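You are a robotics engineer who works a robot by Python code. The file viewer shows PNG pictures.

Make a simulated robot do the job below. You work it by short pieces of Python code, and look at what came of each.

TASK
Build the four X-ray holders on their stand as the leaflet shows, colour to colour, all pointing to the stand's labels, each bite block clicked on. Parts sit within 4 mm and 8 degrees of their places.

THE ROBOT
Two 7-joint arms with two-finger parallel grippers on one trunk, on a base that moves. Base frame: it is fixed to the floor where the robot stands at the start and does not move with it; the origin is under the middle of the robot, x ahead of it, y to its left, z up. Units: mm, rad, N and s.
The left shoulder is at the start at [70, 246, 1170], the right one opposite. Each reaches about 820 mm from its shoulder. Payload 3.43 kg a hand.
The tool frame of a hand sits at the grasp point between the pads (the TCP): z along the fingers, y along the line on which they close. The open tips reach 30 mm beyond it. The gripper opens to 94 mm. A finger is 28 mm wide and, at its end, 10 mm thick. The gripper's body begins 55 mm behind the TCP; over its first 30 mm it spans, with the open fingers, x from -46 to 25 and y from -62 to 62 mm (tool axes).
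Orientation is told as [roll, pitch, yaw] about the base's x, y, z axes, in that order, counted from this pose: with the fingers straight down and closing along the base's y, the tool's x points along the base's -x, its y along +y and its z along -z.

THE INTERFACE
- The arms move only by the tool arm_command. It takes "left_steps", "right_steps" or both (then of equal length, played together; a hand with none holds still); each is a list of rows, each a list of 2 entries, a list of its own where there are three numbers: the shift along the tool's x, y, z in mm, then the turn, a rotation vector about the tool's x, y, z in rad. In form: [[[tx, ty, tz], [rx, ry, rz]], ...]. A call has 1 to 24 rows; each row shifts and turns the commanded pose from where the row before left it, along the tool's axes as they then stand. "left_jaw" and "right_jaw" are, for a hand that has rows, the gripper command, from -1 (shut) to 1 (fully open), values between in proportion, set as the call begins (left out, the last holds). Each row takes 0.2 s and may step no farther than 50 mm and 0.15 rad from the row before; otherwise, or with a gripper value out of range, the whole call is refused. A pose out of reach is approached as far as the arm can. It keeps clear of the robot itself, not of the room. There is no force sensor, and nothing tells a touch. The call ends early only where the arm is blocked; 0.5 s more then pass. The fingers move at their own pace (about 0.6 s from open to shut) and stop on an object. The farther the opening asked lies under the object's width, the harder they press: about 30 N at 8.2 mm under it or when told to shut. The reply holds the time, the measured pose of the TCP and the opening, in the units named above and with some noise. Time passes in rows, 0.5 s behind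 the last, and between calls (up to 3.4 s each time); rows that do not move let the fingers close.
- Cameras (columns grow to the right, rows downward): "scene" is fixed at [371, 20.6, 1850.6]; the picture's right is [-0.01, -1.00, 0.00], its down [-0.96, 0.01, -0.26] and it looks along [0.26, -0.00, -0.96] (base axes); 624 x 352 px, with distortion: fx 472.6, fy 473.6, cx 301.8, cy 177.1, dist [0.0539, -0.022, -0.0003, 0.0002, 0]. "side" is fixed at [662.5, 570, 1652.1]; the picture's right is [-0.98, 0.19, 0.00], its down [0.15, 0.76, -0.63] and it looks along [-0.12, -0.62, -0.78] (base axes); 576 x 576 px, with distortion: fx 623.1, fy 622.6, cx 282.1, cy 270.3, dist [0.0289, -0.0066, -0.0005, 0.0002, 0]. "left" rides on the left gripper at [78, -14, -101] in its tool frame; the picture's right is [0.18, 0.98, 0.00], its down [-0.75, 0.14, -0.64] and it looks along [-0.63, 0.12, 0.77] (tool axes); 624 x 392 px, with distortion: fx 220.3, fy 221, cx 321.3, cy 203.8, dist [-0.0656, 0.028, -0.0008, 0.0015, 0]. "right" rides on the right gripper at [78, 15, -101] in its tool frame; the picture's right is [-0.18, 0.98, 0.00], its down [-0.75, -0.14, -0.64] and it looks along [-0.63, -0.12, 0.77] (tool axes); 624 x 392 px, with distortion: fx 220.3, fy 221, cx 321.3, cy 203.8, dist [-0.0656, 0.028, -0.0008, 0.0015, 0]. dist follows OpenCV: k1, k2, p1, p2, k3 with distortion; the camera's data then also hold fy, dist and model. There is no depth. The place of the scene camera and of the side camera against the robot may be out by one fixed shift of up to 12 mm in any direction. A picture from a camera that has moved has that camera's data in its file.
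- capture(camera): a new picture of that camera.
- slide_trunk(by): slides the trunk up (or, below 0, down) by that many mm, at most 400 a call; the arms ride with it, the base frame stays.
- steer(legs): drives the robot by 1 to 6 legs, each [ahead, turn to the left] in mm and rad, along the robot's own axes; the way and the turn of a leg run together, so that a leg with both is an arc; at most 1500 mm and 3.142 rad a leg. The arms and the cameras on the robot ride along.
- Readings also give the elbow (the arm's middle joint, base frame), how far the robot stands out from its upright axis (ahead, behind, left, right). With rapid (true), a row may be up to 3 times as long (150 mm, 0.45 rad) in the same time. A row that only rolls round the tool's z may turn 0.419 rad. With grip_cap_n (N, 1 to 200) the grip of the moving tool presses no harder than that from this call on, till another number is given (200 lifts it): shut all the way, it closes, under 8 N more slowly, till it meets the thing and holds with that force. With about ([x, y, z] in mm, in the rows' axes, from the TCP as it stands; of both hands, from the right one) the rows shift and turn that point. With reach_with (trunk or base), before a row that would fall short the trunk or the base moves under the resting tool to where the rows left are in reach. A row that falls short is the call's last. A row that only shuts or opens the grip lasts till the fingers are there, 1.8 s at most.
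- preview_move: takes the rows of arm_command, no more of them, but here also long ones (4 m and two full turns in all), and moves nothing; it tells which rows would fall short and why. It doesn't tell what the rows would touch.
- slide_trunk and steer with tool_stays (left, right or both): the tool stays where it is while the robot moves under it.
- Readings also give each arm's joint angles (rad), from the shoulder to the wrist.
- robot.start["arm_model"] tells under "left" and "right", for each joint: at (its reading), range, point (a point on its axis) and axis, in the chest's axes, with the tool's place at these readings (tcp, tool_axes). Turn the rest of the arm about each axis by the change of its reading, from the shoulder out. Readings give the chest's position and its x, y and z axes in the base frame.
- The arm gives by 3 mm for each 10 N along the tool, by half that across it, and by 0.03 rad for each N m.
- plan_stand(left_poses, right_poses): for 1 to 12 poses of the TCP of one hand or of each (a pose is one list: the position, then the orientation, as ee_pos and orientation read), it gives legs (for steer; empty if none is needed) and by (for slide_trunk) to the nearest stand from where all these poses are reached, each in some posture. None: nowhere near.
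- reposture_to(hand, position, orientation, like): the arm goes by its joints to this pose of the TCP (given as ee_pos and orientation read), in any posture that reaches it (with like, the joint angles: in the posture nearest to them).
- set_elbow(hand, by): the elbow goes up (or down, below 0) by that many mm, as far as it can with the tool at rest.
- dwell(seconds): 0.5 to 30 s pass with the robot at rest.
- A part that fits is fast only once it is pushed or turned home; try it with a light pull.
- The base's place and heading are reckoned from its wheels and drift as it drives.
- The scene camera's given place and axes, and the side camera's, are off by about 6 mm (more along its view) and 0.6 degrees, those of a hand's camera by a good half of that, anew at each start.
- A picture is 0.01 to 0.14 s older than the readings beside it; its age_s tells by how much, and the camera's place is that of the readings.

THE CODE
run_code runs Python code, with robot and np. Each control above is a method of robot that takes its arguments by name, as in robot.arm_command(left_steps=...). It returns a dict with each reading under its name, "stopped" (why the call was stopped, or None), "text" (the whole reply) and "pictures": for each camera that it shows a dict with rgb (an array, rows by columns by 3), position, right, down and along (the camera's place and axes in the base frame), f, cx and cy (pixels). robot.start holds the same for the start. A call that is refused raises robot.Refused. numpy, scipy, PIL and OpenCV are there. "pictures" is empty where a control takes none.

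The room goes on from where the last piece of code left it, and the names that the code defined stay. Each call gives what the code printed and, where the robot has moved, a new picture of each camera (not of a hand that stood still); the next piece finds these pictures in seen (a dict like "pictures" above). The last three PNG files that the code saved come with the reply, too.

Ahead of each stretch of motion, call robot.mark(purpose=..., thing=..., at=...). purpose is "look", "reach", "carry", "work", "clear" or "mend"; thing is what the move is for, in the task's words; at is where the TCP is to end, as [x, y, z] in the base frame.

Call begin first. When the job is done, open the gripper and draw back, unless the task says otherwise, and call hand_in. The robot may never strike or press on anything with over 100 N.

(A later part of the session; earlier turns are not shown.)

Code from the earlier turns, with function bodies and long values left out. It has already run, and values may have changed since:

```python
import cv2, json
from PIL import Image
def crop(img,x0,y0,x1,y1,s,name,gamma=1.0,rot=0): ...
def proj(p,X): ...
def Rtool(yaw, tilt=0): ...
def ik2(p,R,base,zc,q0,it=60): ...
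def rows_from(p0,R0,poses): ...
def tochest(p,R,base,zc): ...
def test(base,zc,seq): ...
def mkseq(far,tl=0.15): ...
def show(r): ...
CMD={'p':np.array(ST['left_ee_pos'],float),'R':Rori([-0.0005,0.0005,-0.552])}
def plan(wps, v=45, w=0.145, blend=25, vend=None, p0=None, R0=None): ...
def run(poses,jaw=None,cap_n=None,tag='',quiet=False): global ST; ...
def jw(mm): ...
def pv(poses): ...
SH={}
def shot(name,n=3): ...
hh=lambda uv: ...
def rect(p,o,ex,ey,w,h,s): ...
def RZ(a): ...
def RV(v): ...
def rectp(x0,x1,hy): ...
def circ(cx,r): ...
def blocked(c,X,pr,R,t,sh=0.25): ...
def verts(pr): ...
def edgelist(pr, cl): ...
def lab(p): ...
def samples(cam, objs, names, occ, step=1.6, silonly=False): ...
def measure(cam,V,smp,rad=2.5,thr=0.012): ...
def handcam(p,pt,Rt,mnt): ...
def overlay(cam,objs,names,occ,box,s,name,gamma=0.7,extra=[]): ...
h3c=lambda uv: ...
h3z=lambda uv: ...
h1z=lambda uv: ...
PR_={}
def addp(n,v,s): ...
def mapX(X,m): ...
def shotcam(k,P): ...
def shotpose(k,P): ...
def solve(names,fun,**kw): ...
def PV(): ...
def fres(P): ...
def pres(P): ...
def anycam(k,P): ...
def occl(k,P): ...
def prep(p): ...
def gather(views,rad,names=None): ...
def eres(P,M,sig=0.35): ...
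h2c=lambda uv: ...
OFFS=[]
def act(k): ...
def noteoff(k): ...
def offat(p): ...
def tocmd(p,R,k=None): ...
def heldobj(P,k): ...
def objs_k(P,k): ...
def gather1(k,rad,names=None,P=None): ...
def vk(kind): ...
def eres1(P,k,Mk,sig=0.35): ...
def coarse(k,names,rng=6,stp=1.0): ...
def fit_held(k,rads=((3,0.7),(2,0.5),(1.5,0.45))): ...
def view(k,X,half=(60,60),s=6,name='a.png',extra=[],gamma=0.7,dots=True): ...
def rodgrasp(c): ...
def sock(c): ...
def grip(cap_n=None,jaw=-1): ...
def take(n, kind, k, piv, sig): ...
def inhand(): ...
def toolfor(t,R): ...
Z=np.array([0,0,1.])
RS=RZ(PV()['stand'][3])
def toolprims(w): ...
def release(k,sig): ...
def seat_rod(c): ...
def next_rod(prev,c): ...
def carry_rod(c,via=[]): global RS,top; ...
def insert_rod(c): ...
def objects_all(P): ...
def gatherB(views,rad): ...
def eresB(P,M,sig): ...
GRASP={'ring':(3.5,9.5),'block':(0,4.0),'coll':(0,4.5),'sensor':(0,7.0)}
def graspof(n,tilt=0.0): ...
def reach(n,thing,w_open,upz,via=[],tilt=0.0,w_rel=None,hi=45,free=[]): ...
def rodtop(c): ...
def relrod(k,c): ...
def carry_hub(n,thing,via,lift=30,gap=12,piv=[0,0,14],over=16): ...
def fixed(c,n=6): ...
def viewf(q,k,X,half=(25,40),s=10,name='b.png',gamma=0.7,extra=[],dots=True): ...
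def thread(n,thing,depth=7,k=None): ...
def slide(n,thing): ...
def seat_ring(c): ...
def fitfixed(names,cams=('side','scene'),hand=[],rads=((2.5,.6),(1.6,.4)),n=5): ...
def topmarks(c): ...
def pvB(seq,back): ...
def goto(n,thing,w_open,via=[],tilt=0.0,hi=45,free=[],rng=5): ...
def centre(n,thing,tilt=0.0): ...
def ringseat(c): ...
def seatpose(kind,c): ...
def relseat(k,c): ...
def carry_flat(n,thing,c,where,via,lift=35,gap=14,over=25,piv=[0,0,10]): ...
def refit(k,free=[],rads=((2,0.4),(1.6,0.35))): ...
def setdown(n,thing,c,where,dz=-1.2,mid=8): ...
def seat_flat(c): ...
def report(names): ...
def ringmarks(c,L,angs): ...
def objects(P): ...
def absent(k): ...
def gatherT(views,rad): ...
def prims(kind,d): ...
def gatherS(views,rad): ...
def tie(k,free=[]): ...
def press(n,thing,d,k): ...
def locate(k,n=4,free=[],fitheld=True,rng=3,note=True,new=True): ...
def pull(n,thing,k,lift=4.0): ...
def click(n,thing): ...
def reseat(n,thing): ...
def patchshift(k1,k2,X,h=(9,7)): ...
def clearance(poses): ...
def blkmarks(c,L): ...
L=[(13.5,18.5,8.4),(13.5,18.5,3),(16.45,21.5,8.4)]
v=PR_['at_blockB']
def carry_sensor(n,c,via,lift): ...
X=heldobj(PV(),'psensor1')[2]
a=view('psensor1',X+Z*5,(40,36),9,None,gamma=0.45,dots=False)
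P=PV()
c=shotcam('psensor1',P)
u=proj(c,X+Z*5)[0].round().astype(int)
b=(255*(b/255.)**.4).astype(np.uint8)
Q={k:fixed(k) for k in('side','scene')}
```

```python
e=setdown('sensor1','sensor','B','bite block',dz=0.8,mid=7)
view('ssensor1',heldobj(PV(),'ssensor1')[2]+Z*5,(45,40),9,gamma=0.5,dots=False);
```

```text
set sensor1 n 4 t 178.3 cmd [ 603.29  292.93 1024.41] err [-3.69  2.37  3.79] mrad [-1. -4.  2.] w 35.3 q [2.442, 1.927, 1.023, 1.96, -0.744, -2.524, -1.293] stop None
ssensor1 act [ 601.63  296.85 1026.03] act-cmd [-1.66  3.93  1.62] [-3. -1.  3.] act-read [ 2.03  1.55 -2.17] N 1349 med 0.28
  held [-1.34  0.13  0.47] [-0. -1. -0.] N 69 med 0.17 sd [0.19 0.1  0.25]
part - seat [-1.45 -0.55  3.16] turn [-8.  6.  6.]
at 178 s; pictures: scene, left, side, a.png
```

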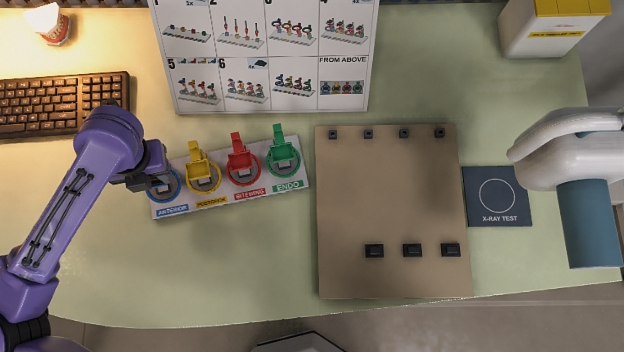

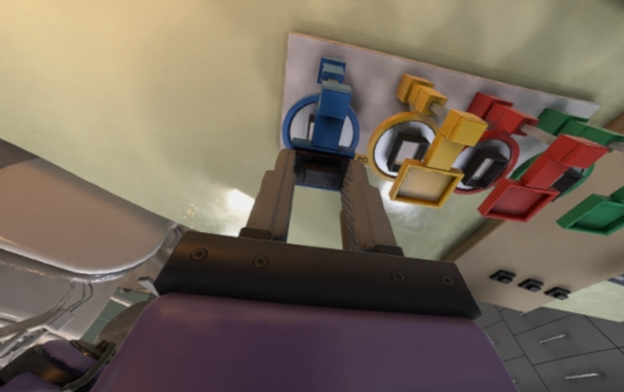

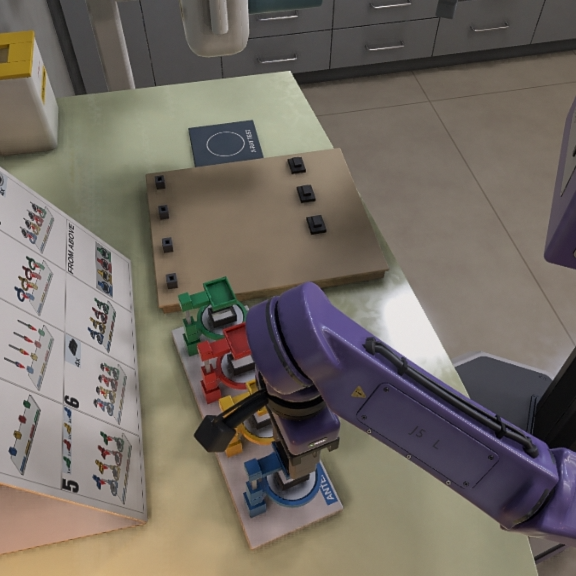

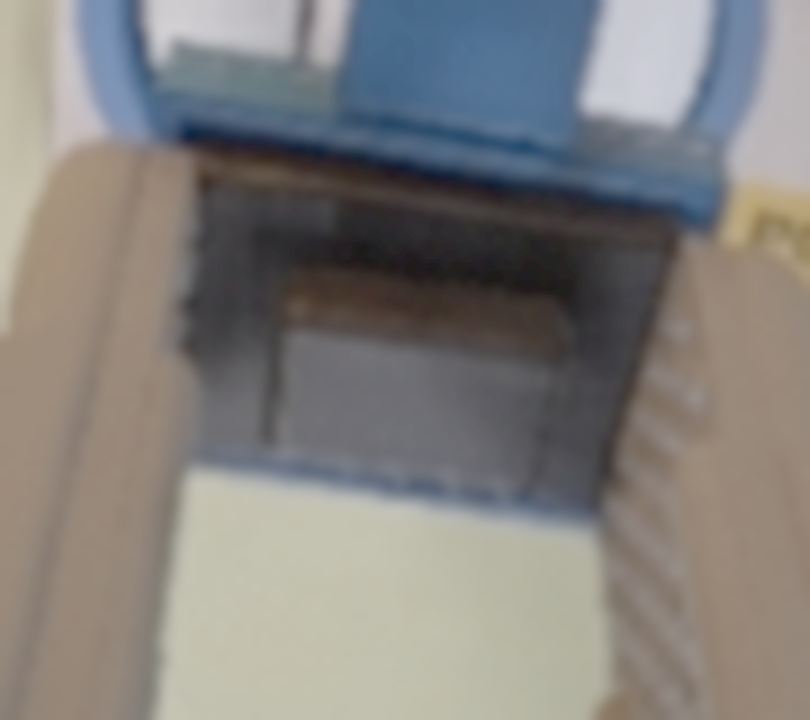

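```python
seat_flat('B'); PR_['at_sensorB'][0][2]+=2.5; PR_['at_sensorB'][1][2]+=2.5; PR_['at_sensorB'][2][2]=2.5; PR_['at_sensorB'][2][4:]=.08
GRASP['sensor']=(0,9.2)
reach('sensor2','sensor',42,1062,via=[[535,80,1052]],w_rel=44,hi=50)
Q=fitfixed(['sensorB'],cams=('side','scene')); report(['sensorB'])
t,R=seatpose('sensor','B')
Image.fromarray(np.hstack([viewf(Q['side'],'gsensor2',t+Z*5,(30,30),12,None,gamma=0.6,dots=d) for d in(False,True)])).save('a.png')
view('gsensor2',objects(PV())['sensor2'][2]+[0,0,8],(120,35),6,'b.png',gamma=0.5,dots=False);
```

```text
reach sensor2 n 15 t 182.3 cmd [ 479.01 -125.24  936.41] err [-3.91  2.74  2.09] mrad [ 5. -0. -1.] w 42.0 q [1.939, 0.6, 1.045, 1.89, -0.962, -1.41, -1.002] stop None
gsensor2 act [ 478.23 -121.03  936.73] act-cmd [-0.77  4.2   0.32] [ 3.  2. -0.] act-read [ 3.13  1.47 -1.77] N 296 med 0.24
grasp point in tool [ 0.19 -0.3   0.72] rot [-0.46  1.66 -1.09]
sensorB [-47.8   -0.89 109.85] yaw -0.6 tilt [ 1.93 -0.65]
sensorB vs seat [ 0.62 -0.86  5.81] deg [ 0.5  0.3 -0.3]
at 182 s; pictures: scene, left, side, a.png, b.png
```

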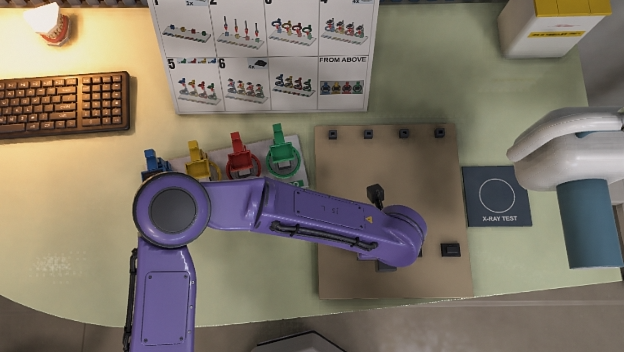

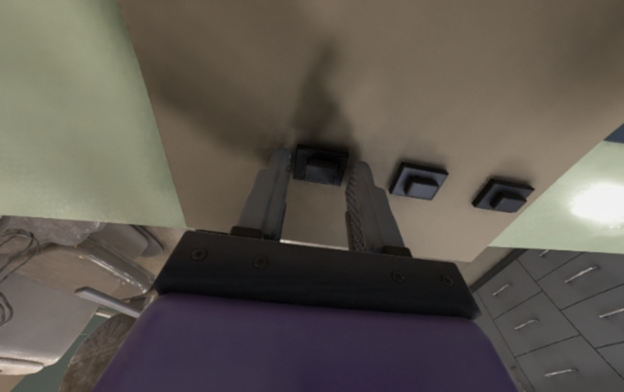

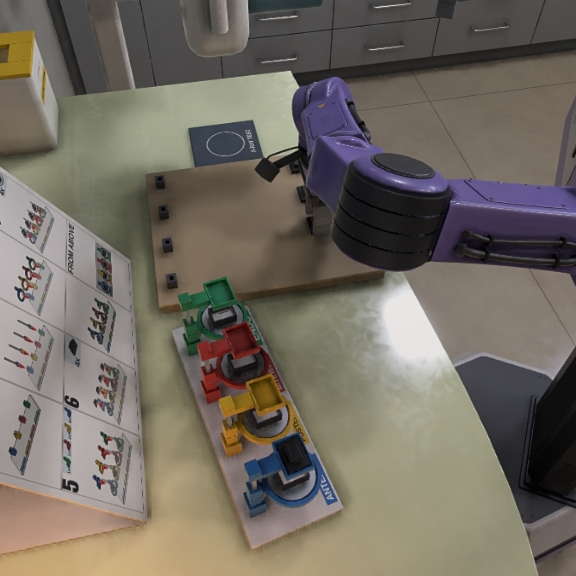

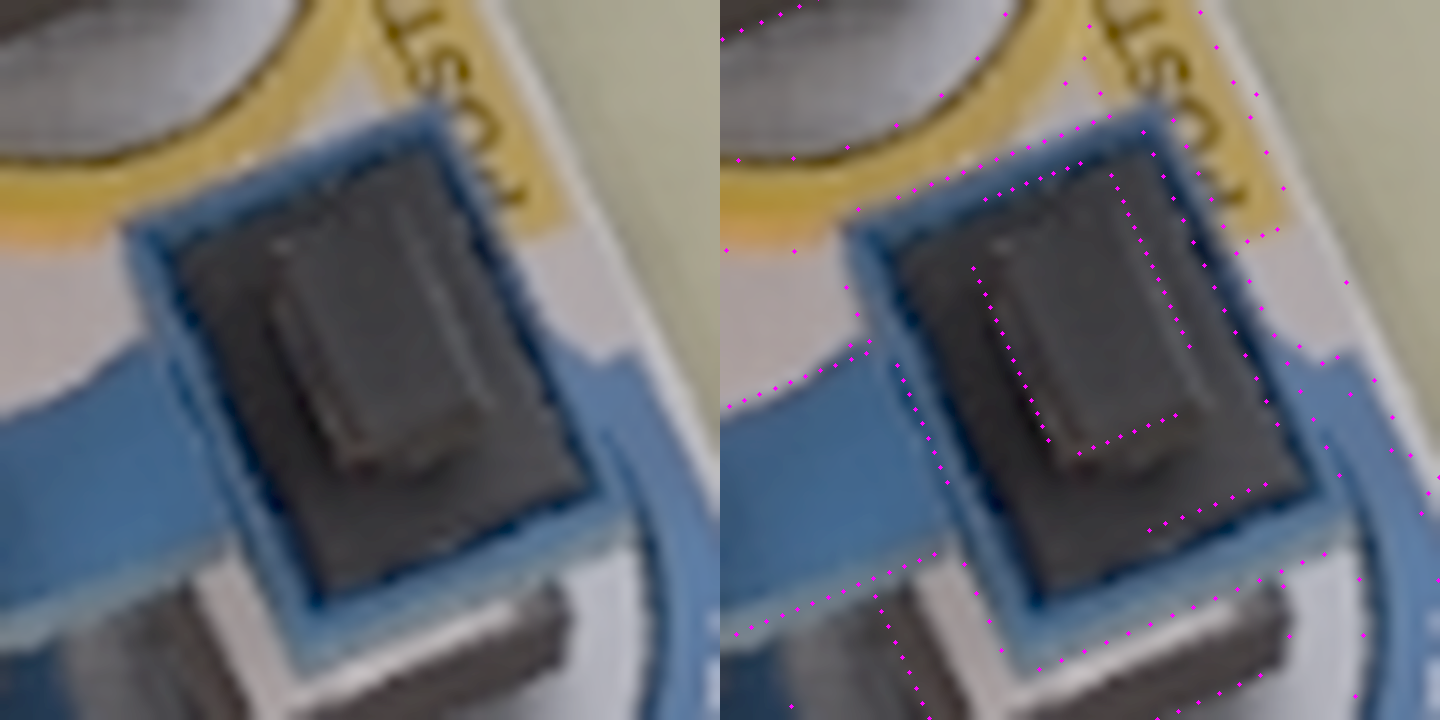

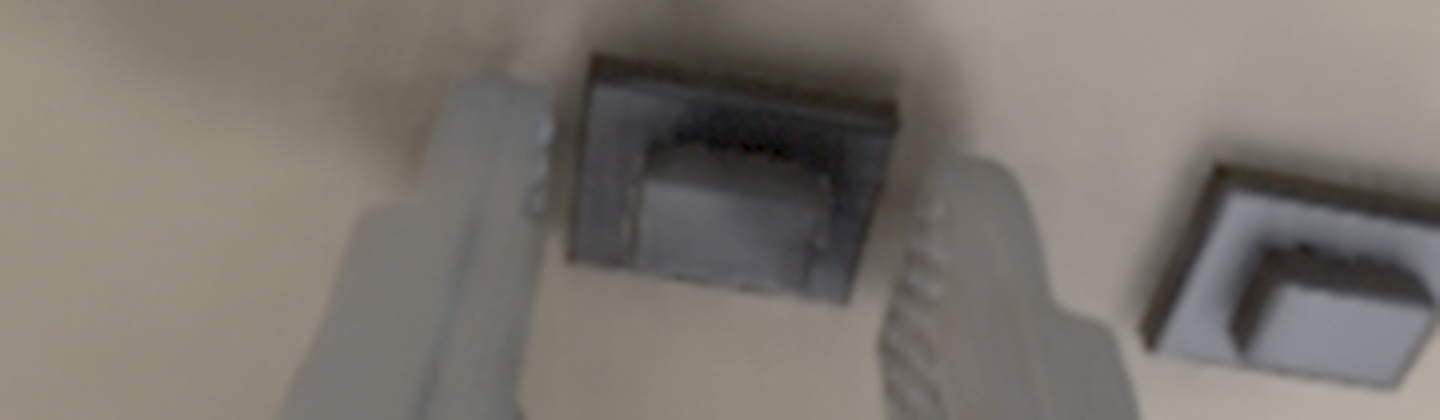

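```python
v=PR_['at_sensorB']; v[0]=v[1].copy(); v[0][2]-=2
def carry_sensor(n,c,via,lift):
    carry_flat(n,'sensor',c,'bite block',via,lift=lift,gap=12,over=24,piv=[0,0,9])
carry_sensor('sensor2','Y',via=[[540,30,1052]],lift=50)
t,R=seatpose('sensor','B'); view('psensor2',t+Z*5,(45,40),9,'b.png',gamma=0.55,dots=False);
```

```text
grip n 1 t 182.9 cmd [ 479.01 -125.24  936.41] err [-4.11  3.14  1.69] mrad [ 4. -0. -1.] w 20.9 q [1.939, 0.602, 1.044, 1.892, -0.965, -1.408, -1.0] stop None
held at [ 0.22  0.   39.92] pitch 2.1
hover sensor2 n 13 t 186.1 cmd [ 619.36  214.   1040.25] err [-4.46  1.9  -0.65] mrad [-0.  2. -1.] w 20.9 q [2.506, 1.677, 0.86, 1.932, -0.756, -2.269, -1.279] stop None
psensor2 act [ 616.99  217.68 1039.27] act-cmd [-2.37  3.67 -0.98] [-0.  4. -2.] act-read [ 2.09  1.78 -0.33] N 1545 med 0.27
  held [-0.05 -0.09  0.14] [ 0. -4.  1.] N 46 med 0.21 sd [0.18 0.23 0.26]
part - seat [-1.95 -0.98 12.18] turn [ 4. 10. -9.]
at 186 s; pictures: scene, left, side, a.png, b.png
```

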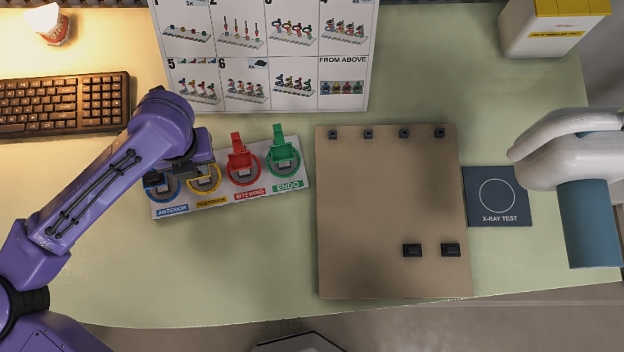

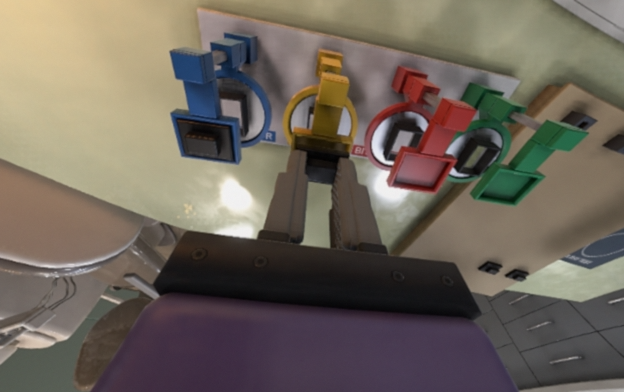

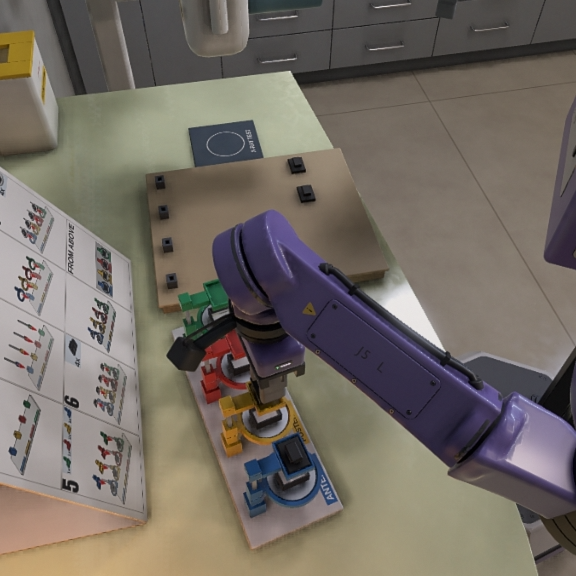

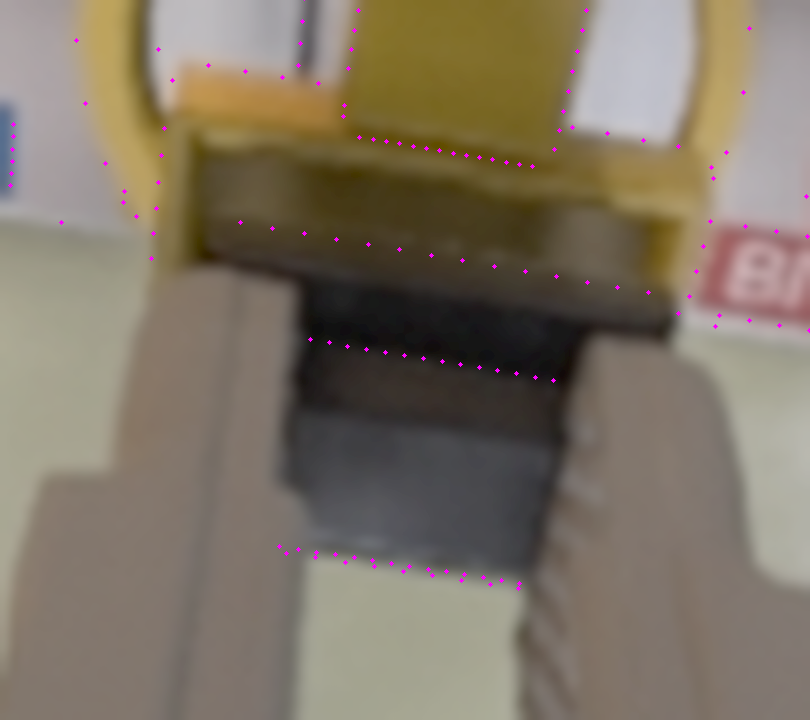

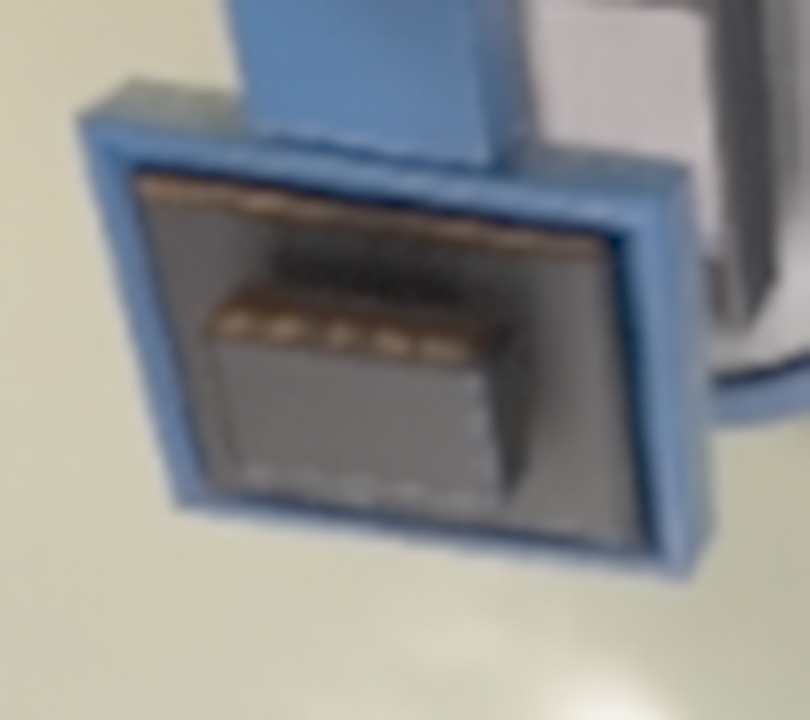

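```python
e=setdown('sensor2','sensor','Y','bite block',dz=0.8,mid=8.5)
view('ssensor2',heldobj(PV(),'ssensor2')[2]+Z*5,(45,40),9,gamma=0.5,dots=False);
```

```text
set sensor2 n 4 t 187.3 cmd [ 620.78  215.4  1028.88] err [-3.18  2.    0.22] mrad [ 2.  1. -1.] w 20.9 q [2.499, 1.691, 0.838, 1.936, -0.815, -2.22, -1.309] stop None
ssensor2 act [ 618.89  218.89 1027.95] act-cmd [-1.88  3.49 -0.93] [ 2.  3. -1.] act-read [ 1.29  1.49 -1.15] N 1555 med 0.28
  held [-0.3   0.    0.11] [-0.  0. -1.] N 12 med 0.21 sd [0.2  0.3  0.27]
part - seat [-0.41  0.52  0.28] turn [  3.  -9. -12.]
at 187 s; pictures: scene, left, side, a.png
```

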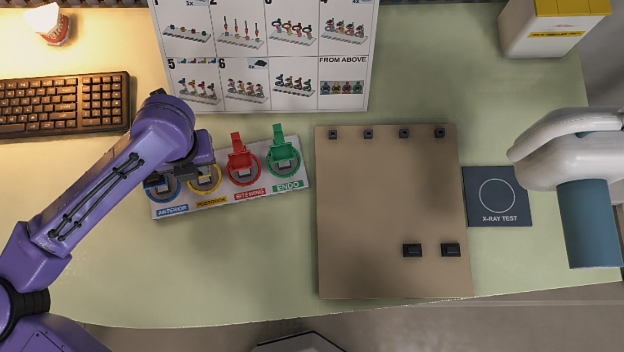

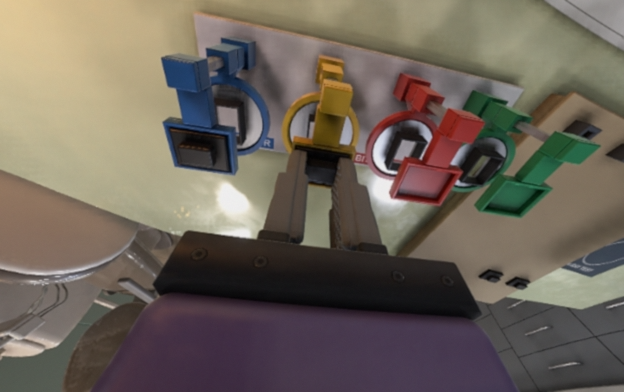

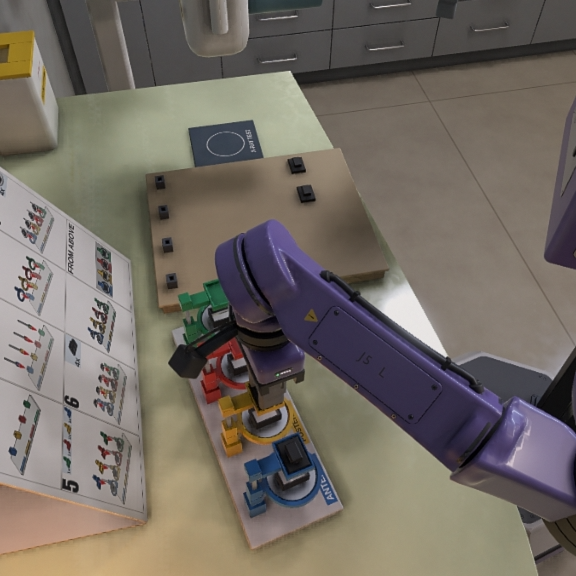

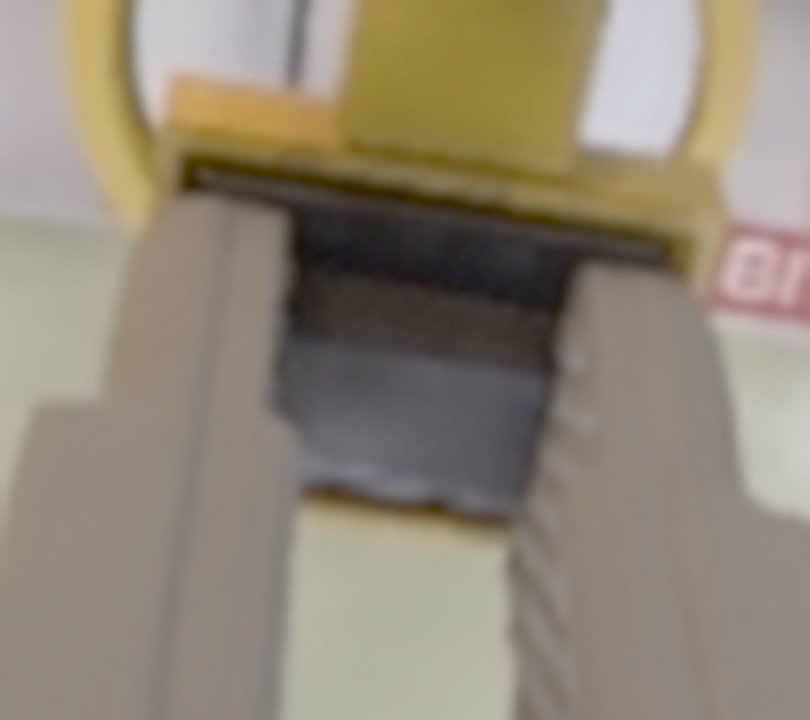

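```python
seat_flat('Y')
reach('sensor3','sensor',36,1062,via=[[545,20,1052]],w_rel=30,hi=45)
g,Rg=graspof('sensor3'); p,R=act('gsensor3'); e=R.T@(g-p)
if abs(e[1])<2.5 and abs(e[0])<3 and -1.0<e[2]<1.3:
    carry_sensor('sensor3','R',via=[[555,-20,1052]],lift=45)
```

```text
reach sensor3 n 15 t 191.4 cmd [ 481.   -199.73  936.03] err [-2.3   4.23  1.87] mrad [ 3. -1.  4.] w 36.0 q [1.897, 0.347, 1.061, 1.62, -0.866, -1.395, -1.044] stop None
gsensor3 act [ 479.49 -194.46  935.77] act-cmd [-1.52  5.26 -0.25] [2. 1. 3.] act-read [ 0.79  1.04 -2.13] N 178 med 0.29
grasp point in tool [-0.14  1.81 -0.29] rot [ 0.76 -1.63  0.2 ]
grip n 1 t 192.1 cmd [ 481.   -199.73  936.03] err [-2.4   4.53  2.37] mrad [ 3. -1.  4.] w 20.8 q [1.899, 0.347, 1.061, 1.62, -0.866, -1.395, -1.042] stop None
held at [-0.24  0.   38.91] pitch 5.4
hover sensor3 n 13 t 195.2 cmd [ 637.17  134.62 1039.55] err [-1.77  2.98 -0.05] mrad [1. 4. 1.] w 20.8 q [2.327, 1.379, 0.895, 1.841, -0.798, -1.936, -1.328] stop None
psensor3 act [ 636.47  138.63 1037.54] act-cmd [-0.7   4.01 -2.01] [-0.  5.  1.] act-read [ 1.07  1.03 -1.96] N 1711 med 0.28
  held [-0.03  0.01  0.06] [ 0. -4.  1.] N 42 med 0.22 sd [0.18 0.23 0.26]
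part - seat [-0.22 -1.32 10.94] turn [ -4.   9. -12.]
at 195 s; pictures: scene, left, side, a.png
```

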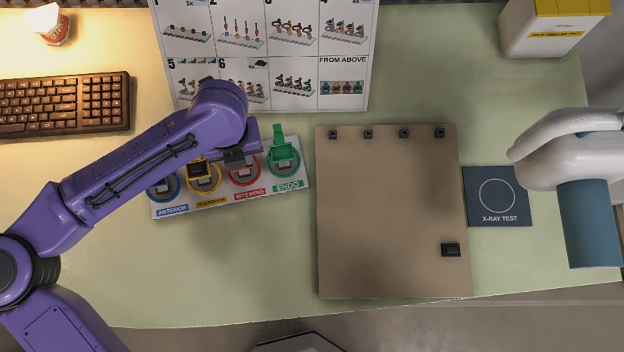

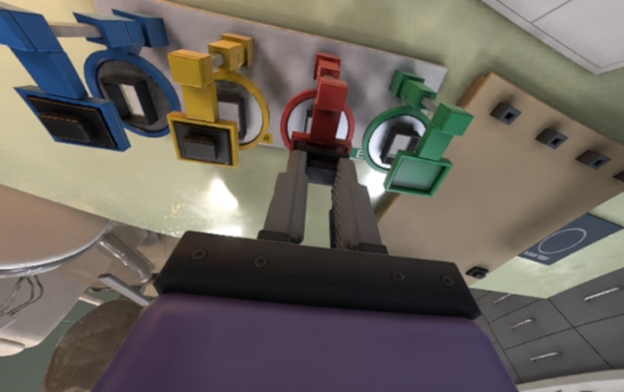

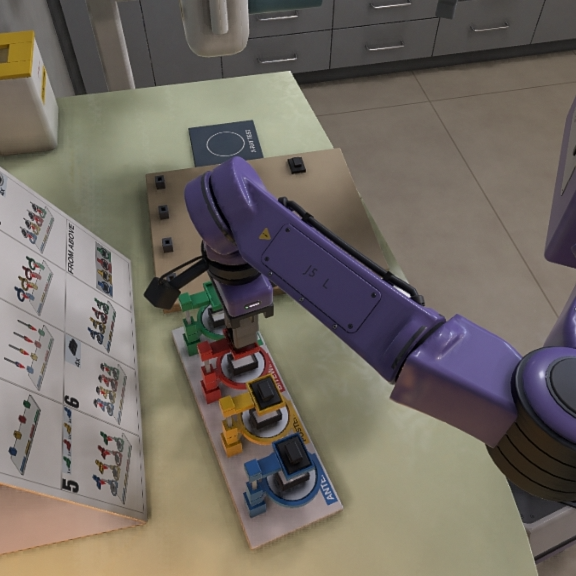

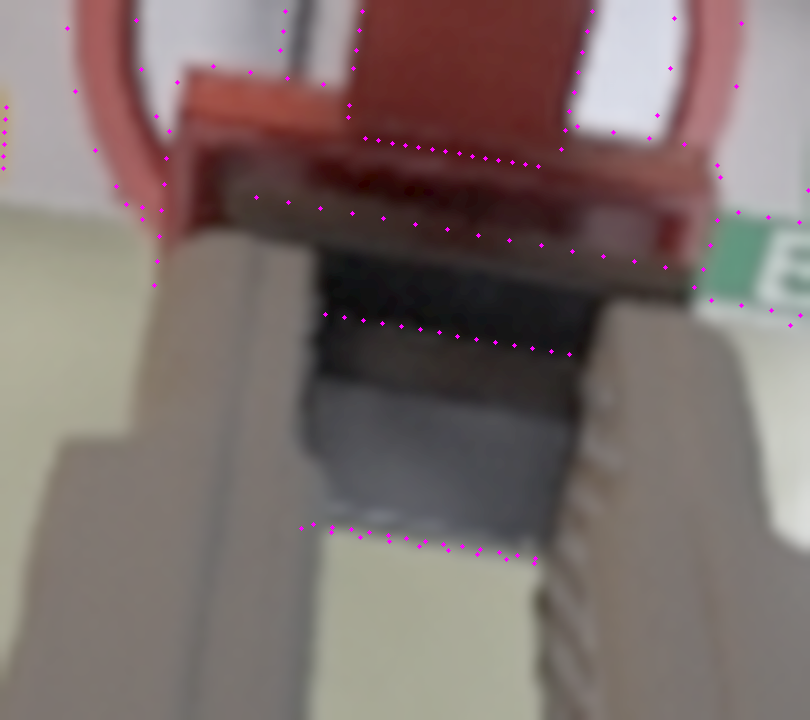

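```python
e=setdown('sensor3','sensor','R','bite block',dz=0.6,mid=8.5)
view('ssensor3',heldobj(PV(),'ssensor3')[2]+Z*5,(45,40),6,gamma=0.5,dots=False)
if e[2]<2 and np.abs(e[:2]).max()<1.6:
    g,Rg=graspof('sensor4'); up=CMD['p'].copy(); up[2]=1062; via=[[555,-10,1050],[505,-170,995]]
    cl=clearance(plan([(up,CMD['R'])]+[(np.array(v,float),Rg) for v in via]+[(g+Z*32,Rg),(g,Rg)],blend=22)); print(cl); assert cl.min()>22
    seat_flat('R'); reach('sensor4','sensor',36,1062,via=via,w_rel=30,hi=32)
```

```text
set sensor3 n 4 t 196.3 cmd [ 636.93  135.64 1029.2 ] err [-1.73  4.06 -0.8 ] mrad [ 4.  1. -1.] w 20.8 q [2.314, 1.384, 0.885, 1.854, -0.833, -1.911, -1.325] stop None
ssensor3 act [ 636.33  139.73 1027.92] act-cmd [-0.59  4.09 -1.29] [ 3.  4. -2.] act-read [ 1.13  0.03 -0.48] N 1724 med 0.30
  held [-0.12  0.    0.04] [-0. -4. -0.] N 26 med 0.22 sd [0.2  0.3  0.27]
part - seat [-0.13  0.03  1.62] turn [-8. -0.  0.]
[346. 324. 287. 250. 213. 179. 146. 118.  97.  66.  45.  34.  30.  30.]
reach sensor4 n 14 t 200.1 cmd [ 482.37 -274.8   936.46] err [-2.67  3.1  -0.36] mrad [-1.  2. -1.] w 35.7 q [1.817, 0.089, 1.084, 1.258, -0.759, -1.45, -1.121] stop None
gsensor4 act [ 481.45 -270.84  935.36] act-cmd [-0.93  3.96 -1.1 ] [-1.  3. -1.] act-read [ 1.75  0.86 -0.74] N 78 med 0.20
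grasp point in tool [-0.04 -0.44 -0.75] rot [ 2.33 -1.73 -4.32]
at 200 s; pictures: scene, left, side, a.png
```

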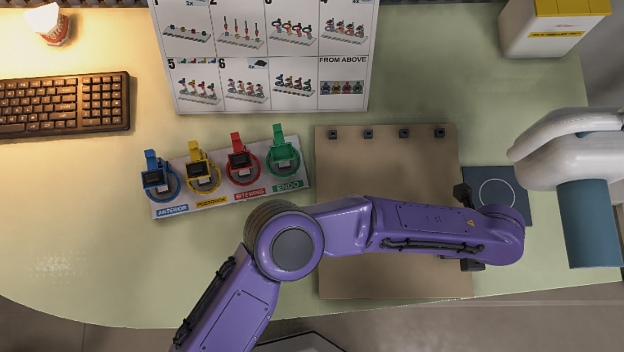

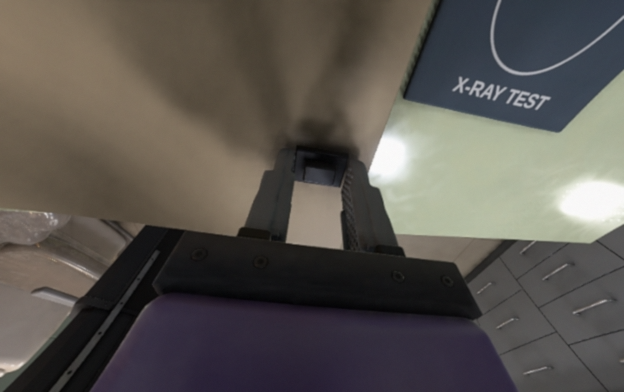

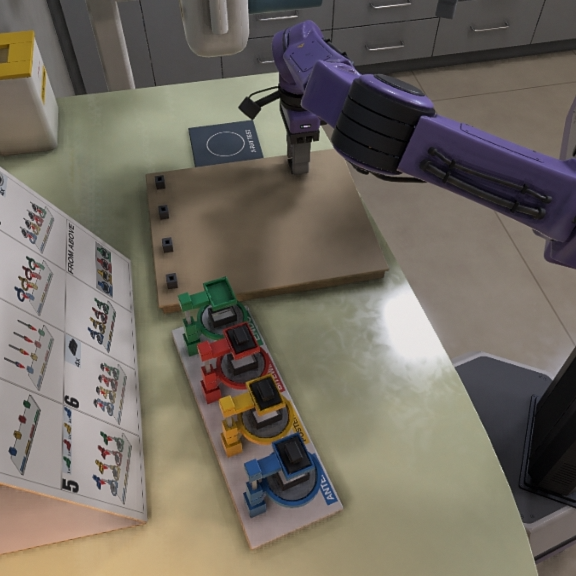

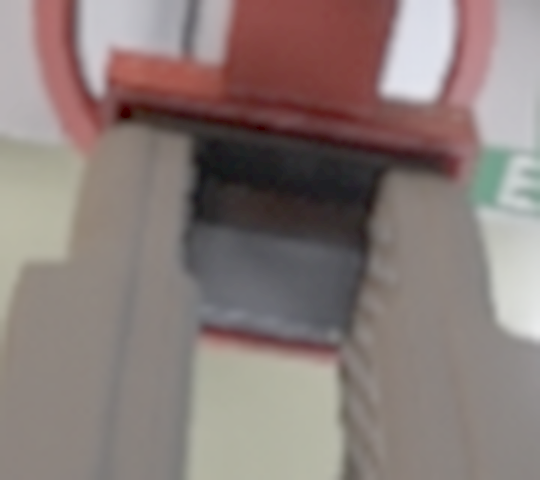

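```python
carry_sensor('sensor4','G',via=[[505,-170,998,0],[600,-30,1058]],lift=30)
```

```text
grip n 1 t 200.7 cmd [ 482.37 -274.8   936.46] err [-2.57  3.    0.14] mrad [-3. -0. -1.] w 21.0 q [1.819, 0.089, 1.084, 1.257, -0.759, -1.45, -1.121] stop None
held at [-0.15  0.   38.45] pitch 5.5
hover sensor4 n 13 t 203.9 cmd [ 653.4    55.31 1037.9 ] err [-0.9   2.59  0.6 ] mrad [-2. -0. -2.] w 21.0 q [2.231, 1.077, 0.908, 1.698, -0.768, -1.763, -1.332] stop None
psensor4 act [ 653.57   59.17 1037.15] act-cmd [ 0.17  3.85 -0.75] [-2.  5. -2.] act-read [ 1.07  1.27 -1.35] N 1414 med 0.25
  held [ 0.2   0.14 -0.03] [ 1. -4.  3.] N 42 med 0.30 sd [0.18 0.24 0.26]
part - seat [ 0.8  -1.72 11.62] turn [-13.  -6.   2.]
at 204 s; pictures: scene, left, side, a.png
```

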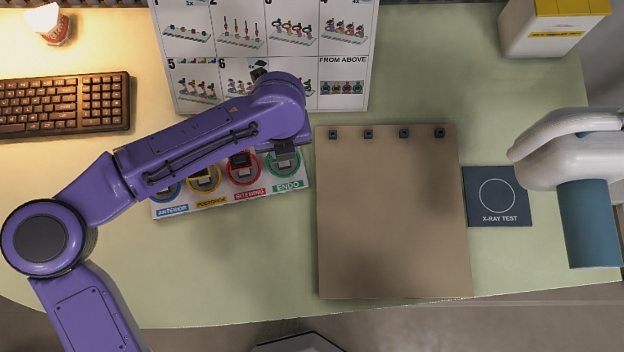

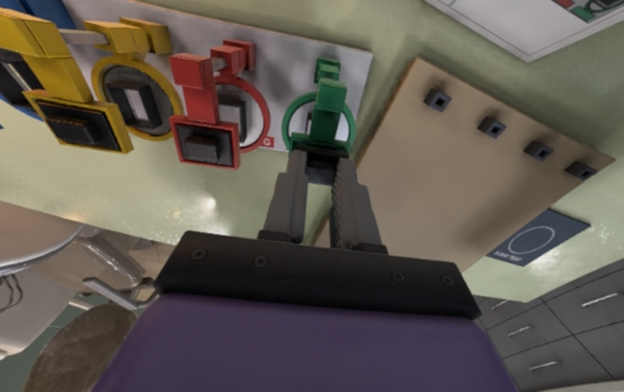

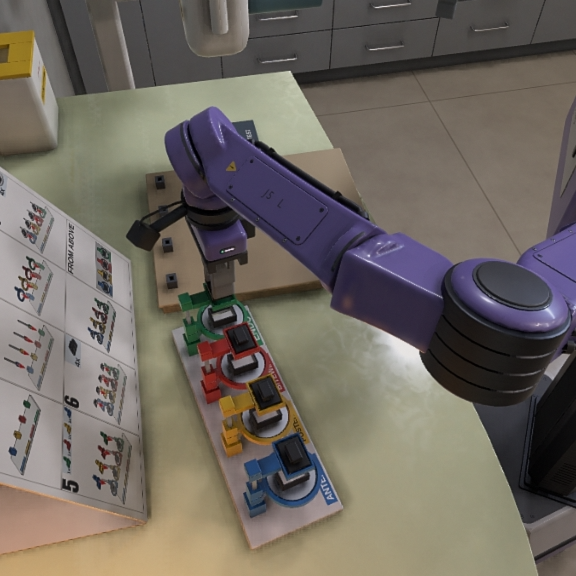

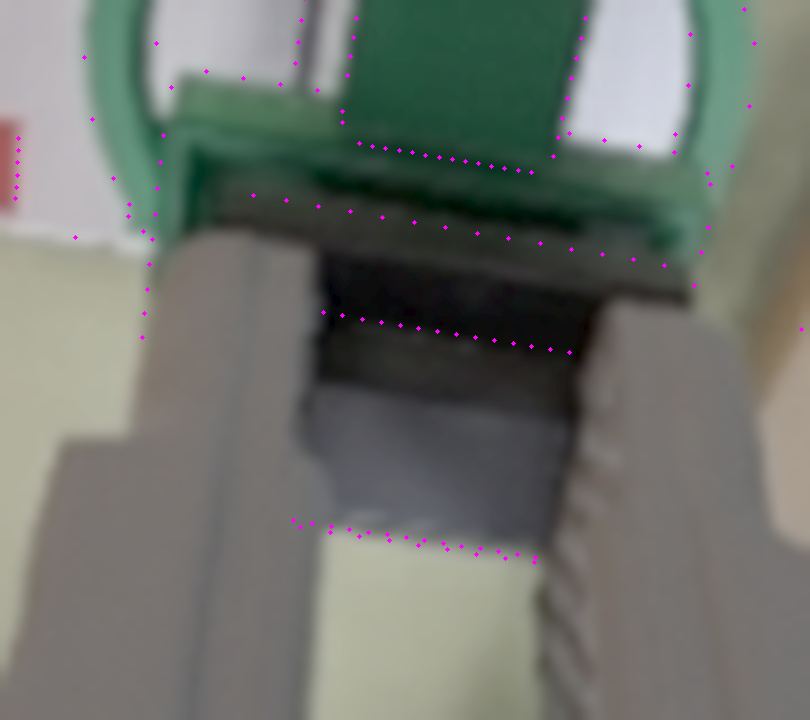

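```python
e=setdown('sensor4','sensor','G','bite block',dz=0.4,mid=8.5)
view('ssensor4',heldobj(PV(),'ssensor4')[2]+Z*5,(45,40),6,gamma=0.5,dots=False)
if e[2]<2 and np.abs(e[:2]).max()<1.6:
    seat_flat('G')
    up=CMD['p'].copy(); up[2]=1075; end=np.array([505,-40,1130.])
    ps=plan([(up,CMD['R']),(end,Rtool(0.1,0.1))],blend=25,vend=20); print(pv(ps))
    robot.mark(purpose='clear',thing='the finished X-ray holders',at=end.tolist())
    run([(CMD['p'],CMD['R'])],jaw=jw(30),tag='open',quiet=True)
    run(ps,jaw=1,tag='draw back')
    locate('final',n=6,note=False)
    Q={k:fixed(k,10) for k in('side','scene')}
    crop(Q['side']['rgb'],165,265,355,555,4.6,'b.png',0.7); crop(Q['scene']['rgb'],130,110,325,230,7,'c.png',0.7)
```

```text
set sensor4 n 4 t 205.1 cmd [ 652.77   56.56 1026.69] err [-1.07  3.44  3.11] mrad [-3. -1.  0.] w 21.0 q [2.217, 1.077, 0.897, 1.702, -0.782, -1.747, -1.339] stop None
ssensor4 act [ 652.52   60.94 1027.34] act-cmd [-0.26  4.38  0.65] [-5.  2. -0.] act-read [ 0.82  0.94 -2.46] N 1400 med 0.24
  held [-0.02  0.   -0.01] [ 0. -4.  0.] N 25 med 0.23 sd [0.2  0.3  0.27]
part - seat [0.23 0.6  2.17] turn [ 5.  5. -5.]
at 205 s; pictures: scene, left, side, a.png
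```

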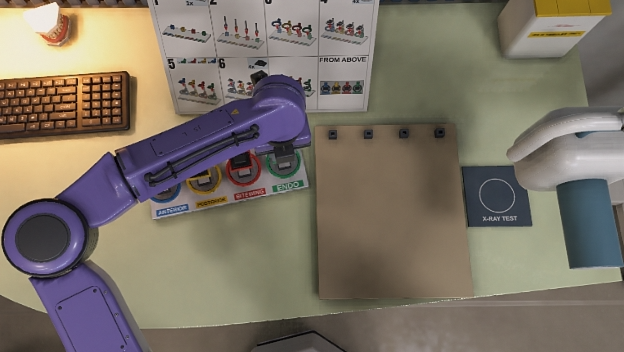

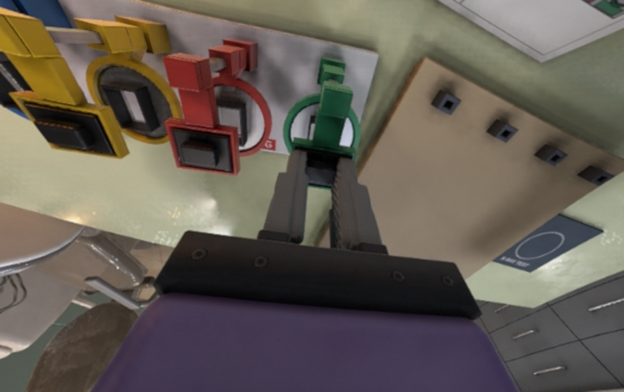

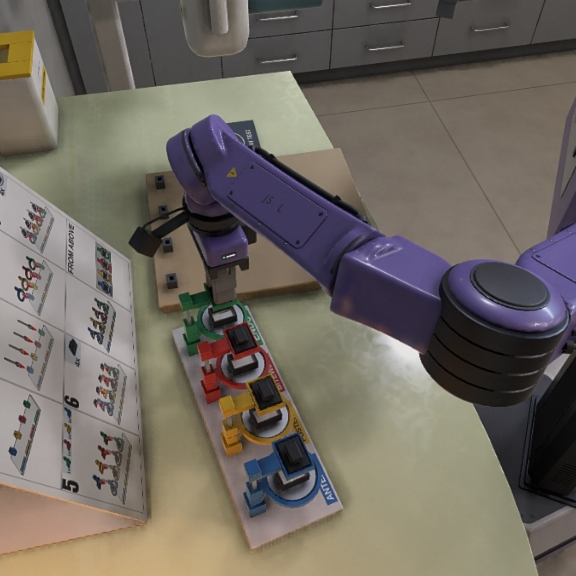

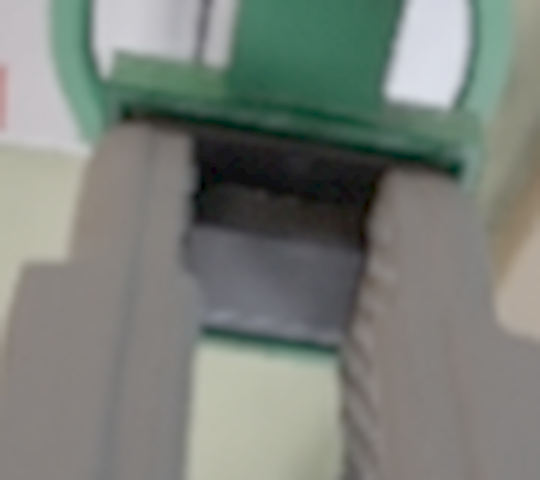

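```python
seat_flat('G')
up=CMD['p'].copy(); up[2]=1075; end=np.array([520,-60,1130.])
ps=plan([(up,CMD['R']),(end,Rtool(0.1,0.15))],blend=25,vend=20); tx=pv(ps); assert 'every' in tx,tx
robot.mark(purpose='clear',thing='the finished X-ray holders',at=end.tolist())
run([(CMD['p'],CMD['R'])],jaw=jw(30),tag='open',quiet=True)
run(ps,jaw=1,tag='draw back')
locate('final',n=6,note=False)
Q={k:fixed(k,10) for k in('side','scene')}
crop(Q['side']['rgb'],165,265,355,555,4.6,'b.png',0.7); crop(Q['scene']['rgb'],130,110,325,230,7,'c.png',0.7)
view('final',seatpose('sensor','G')[0]+[0,30,0],(110,70),6,'a.png',dots=False);
```

```text
draw back n 7 t 208.0 cmd [ 520.  -60. 1130.] err [-2.   1.9 -0.3] mrad [5. 3. 4.] w 93.8 q [2.435, 0.773, 1.019, 1.927, -0.565, -1.808, -0.951] stop None
final act [ 518.78  -56.53 1129.89] act-cmd [-1.22  3.47 -0.11] [5. 6. 5.] act-read [0.78 1.57 0.19] N 147 med 0.14
at 208 s; pictures: scene, left, side, b.png, c.png
```

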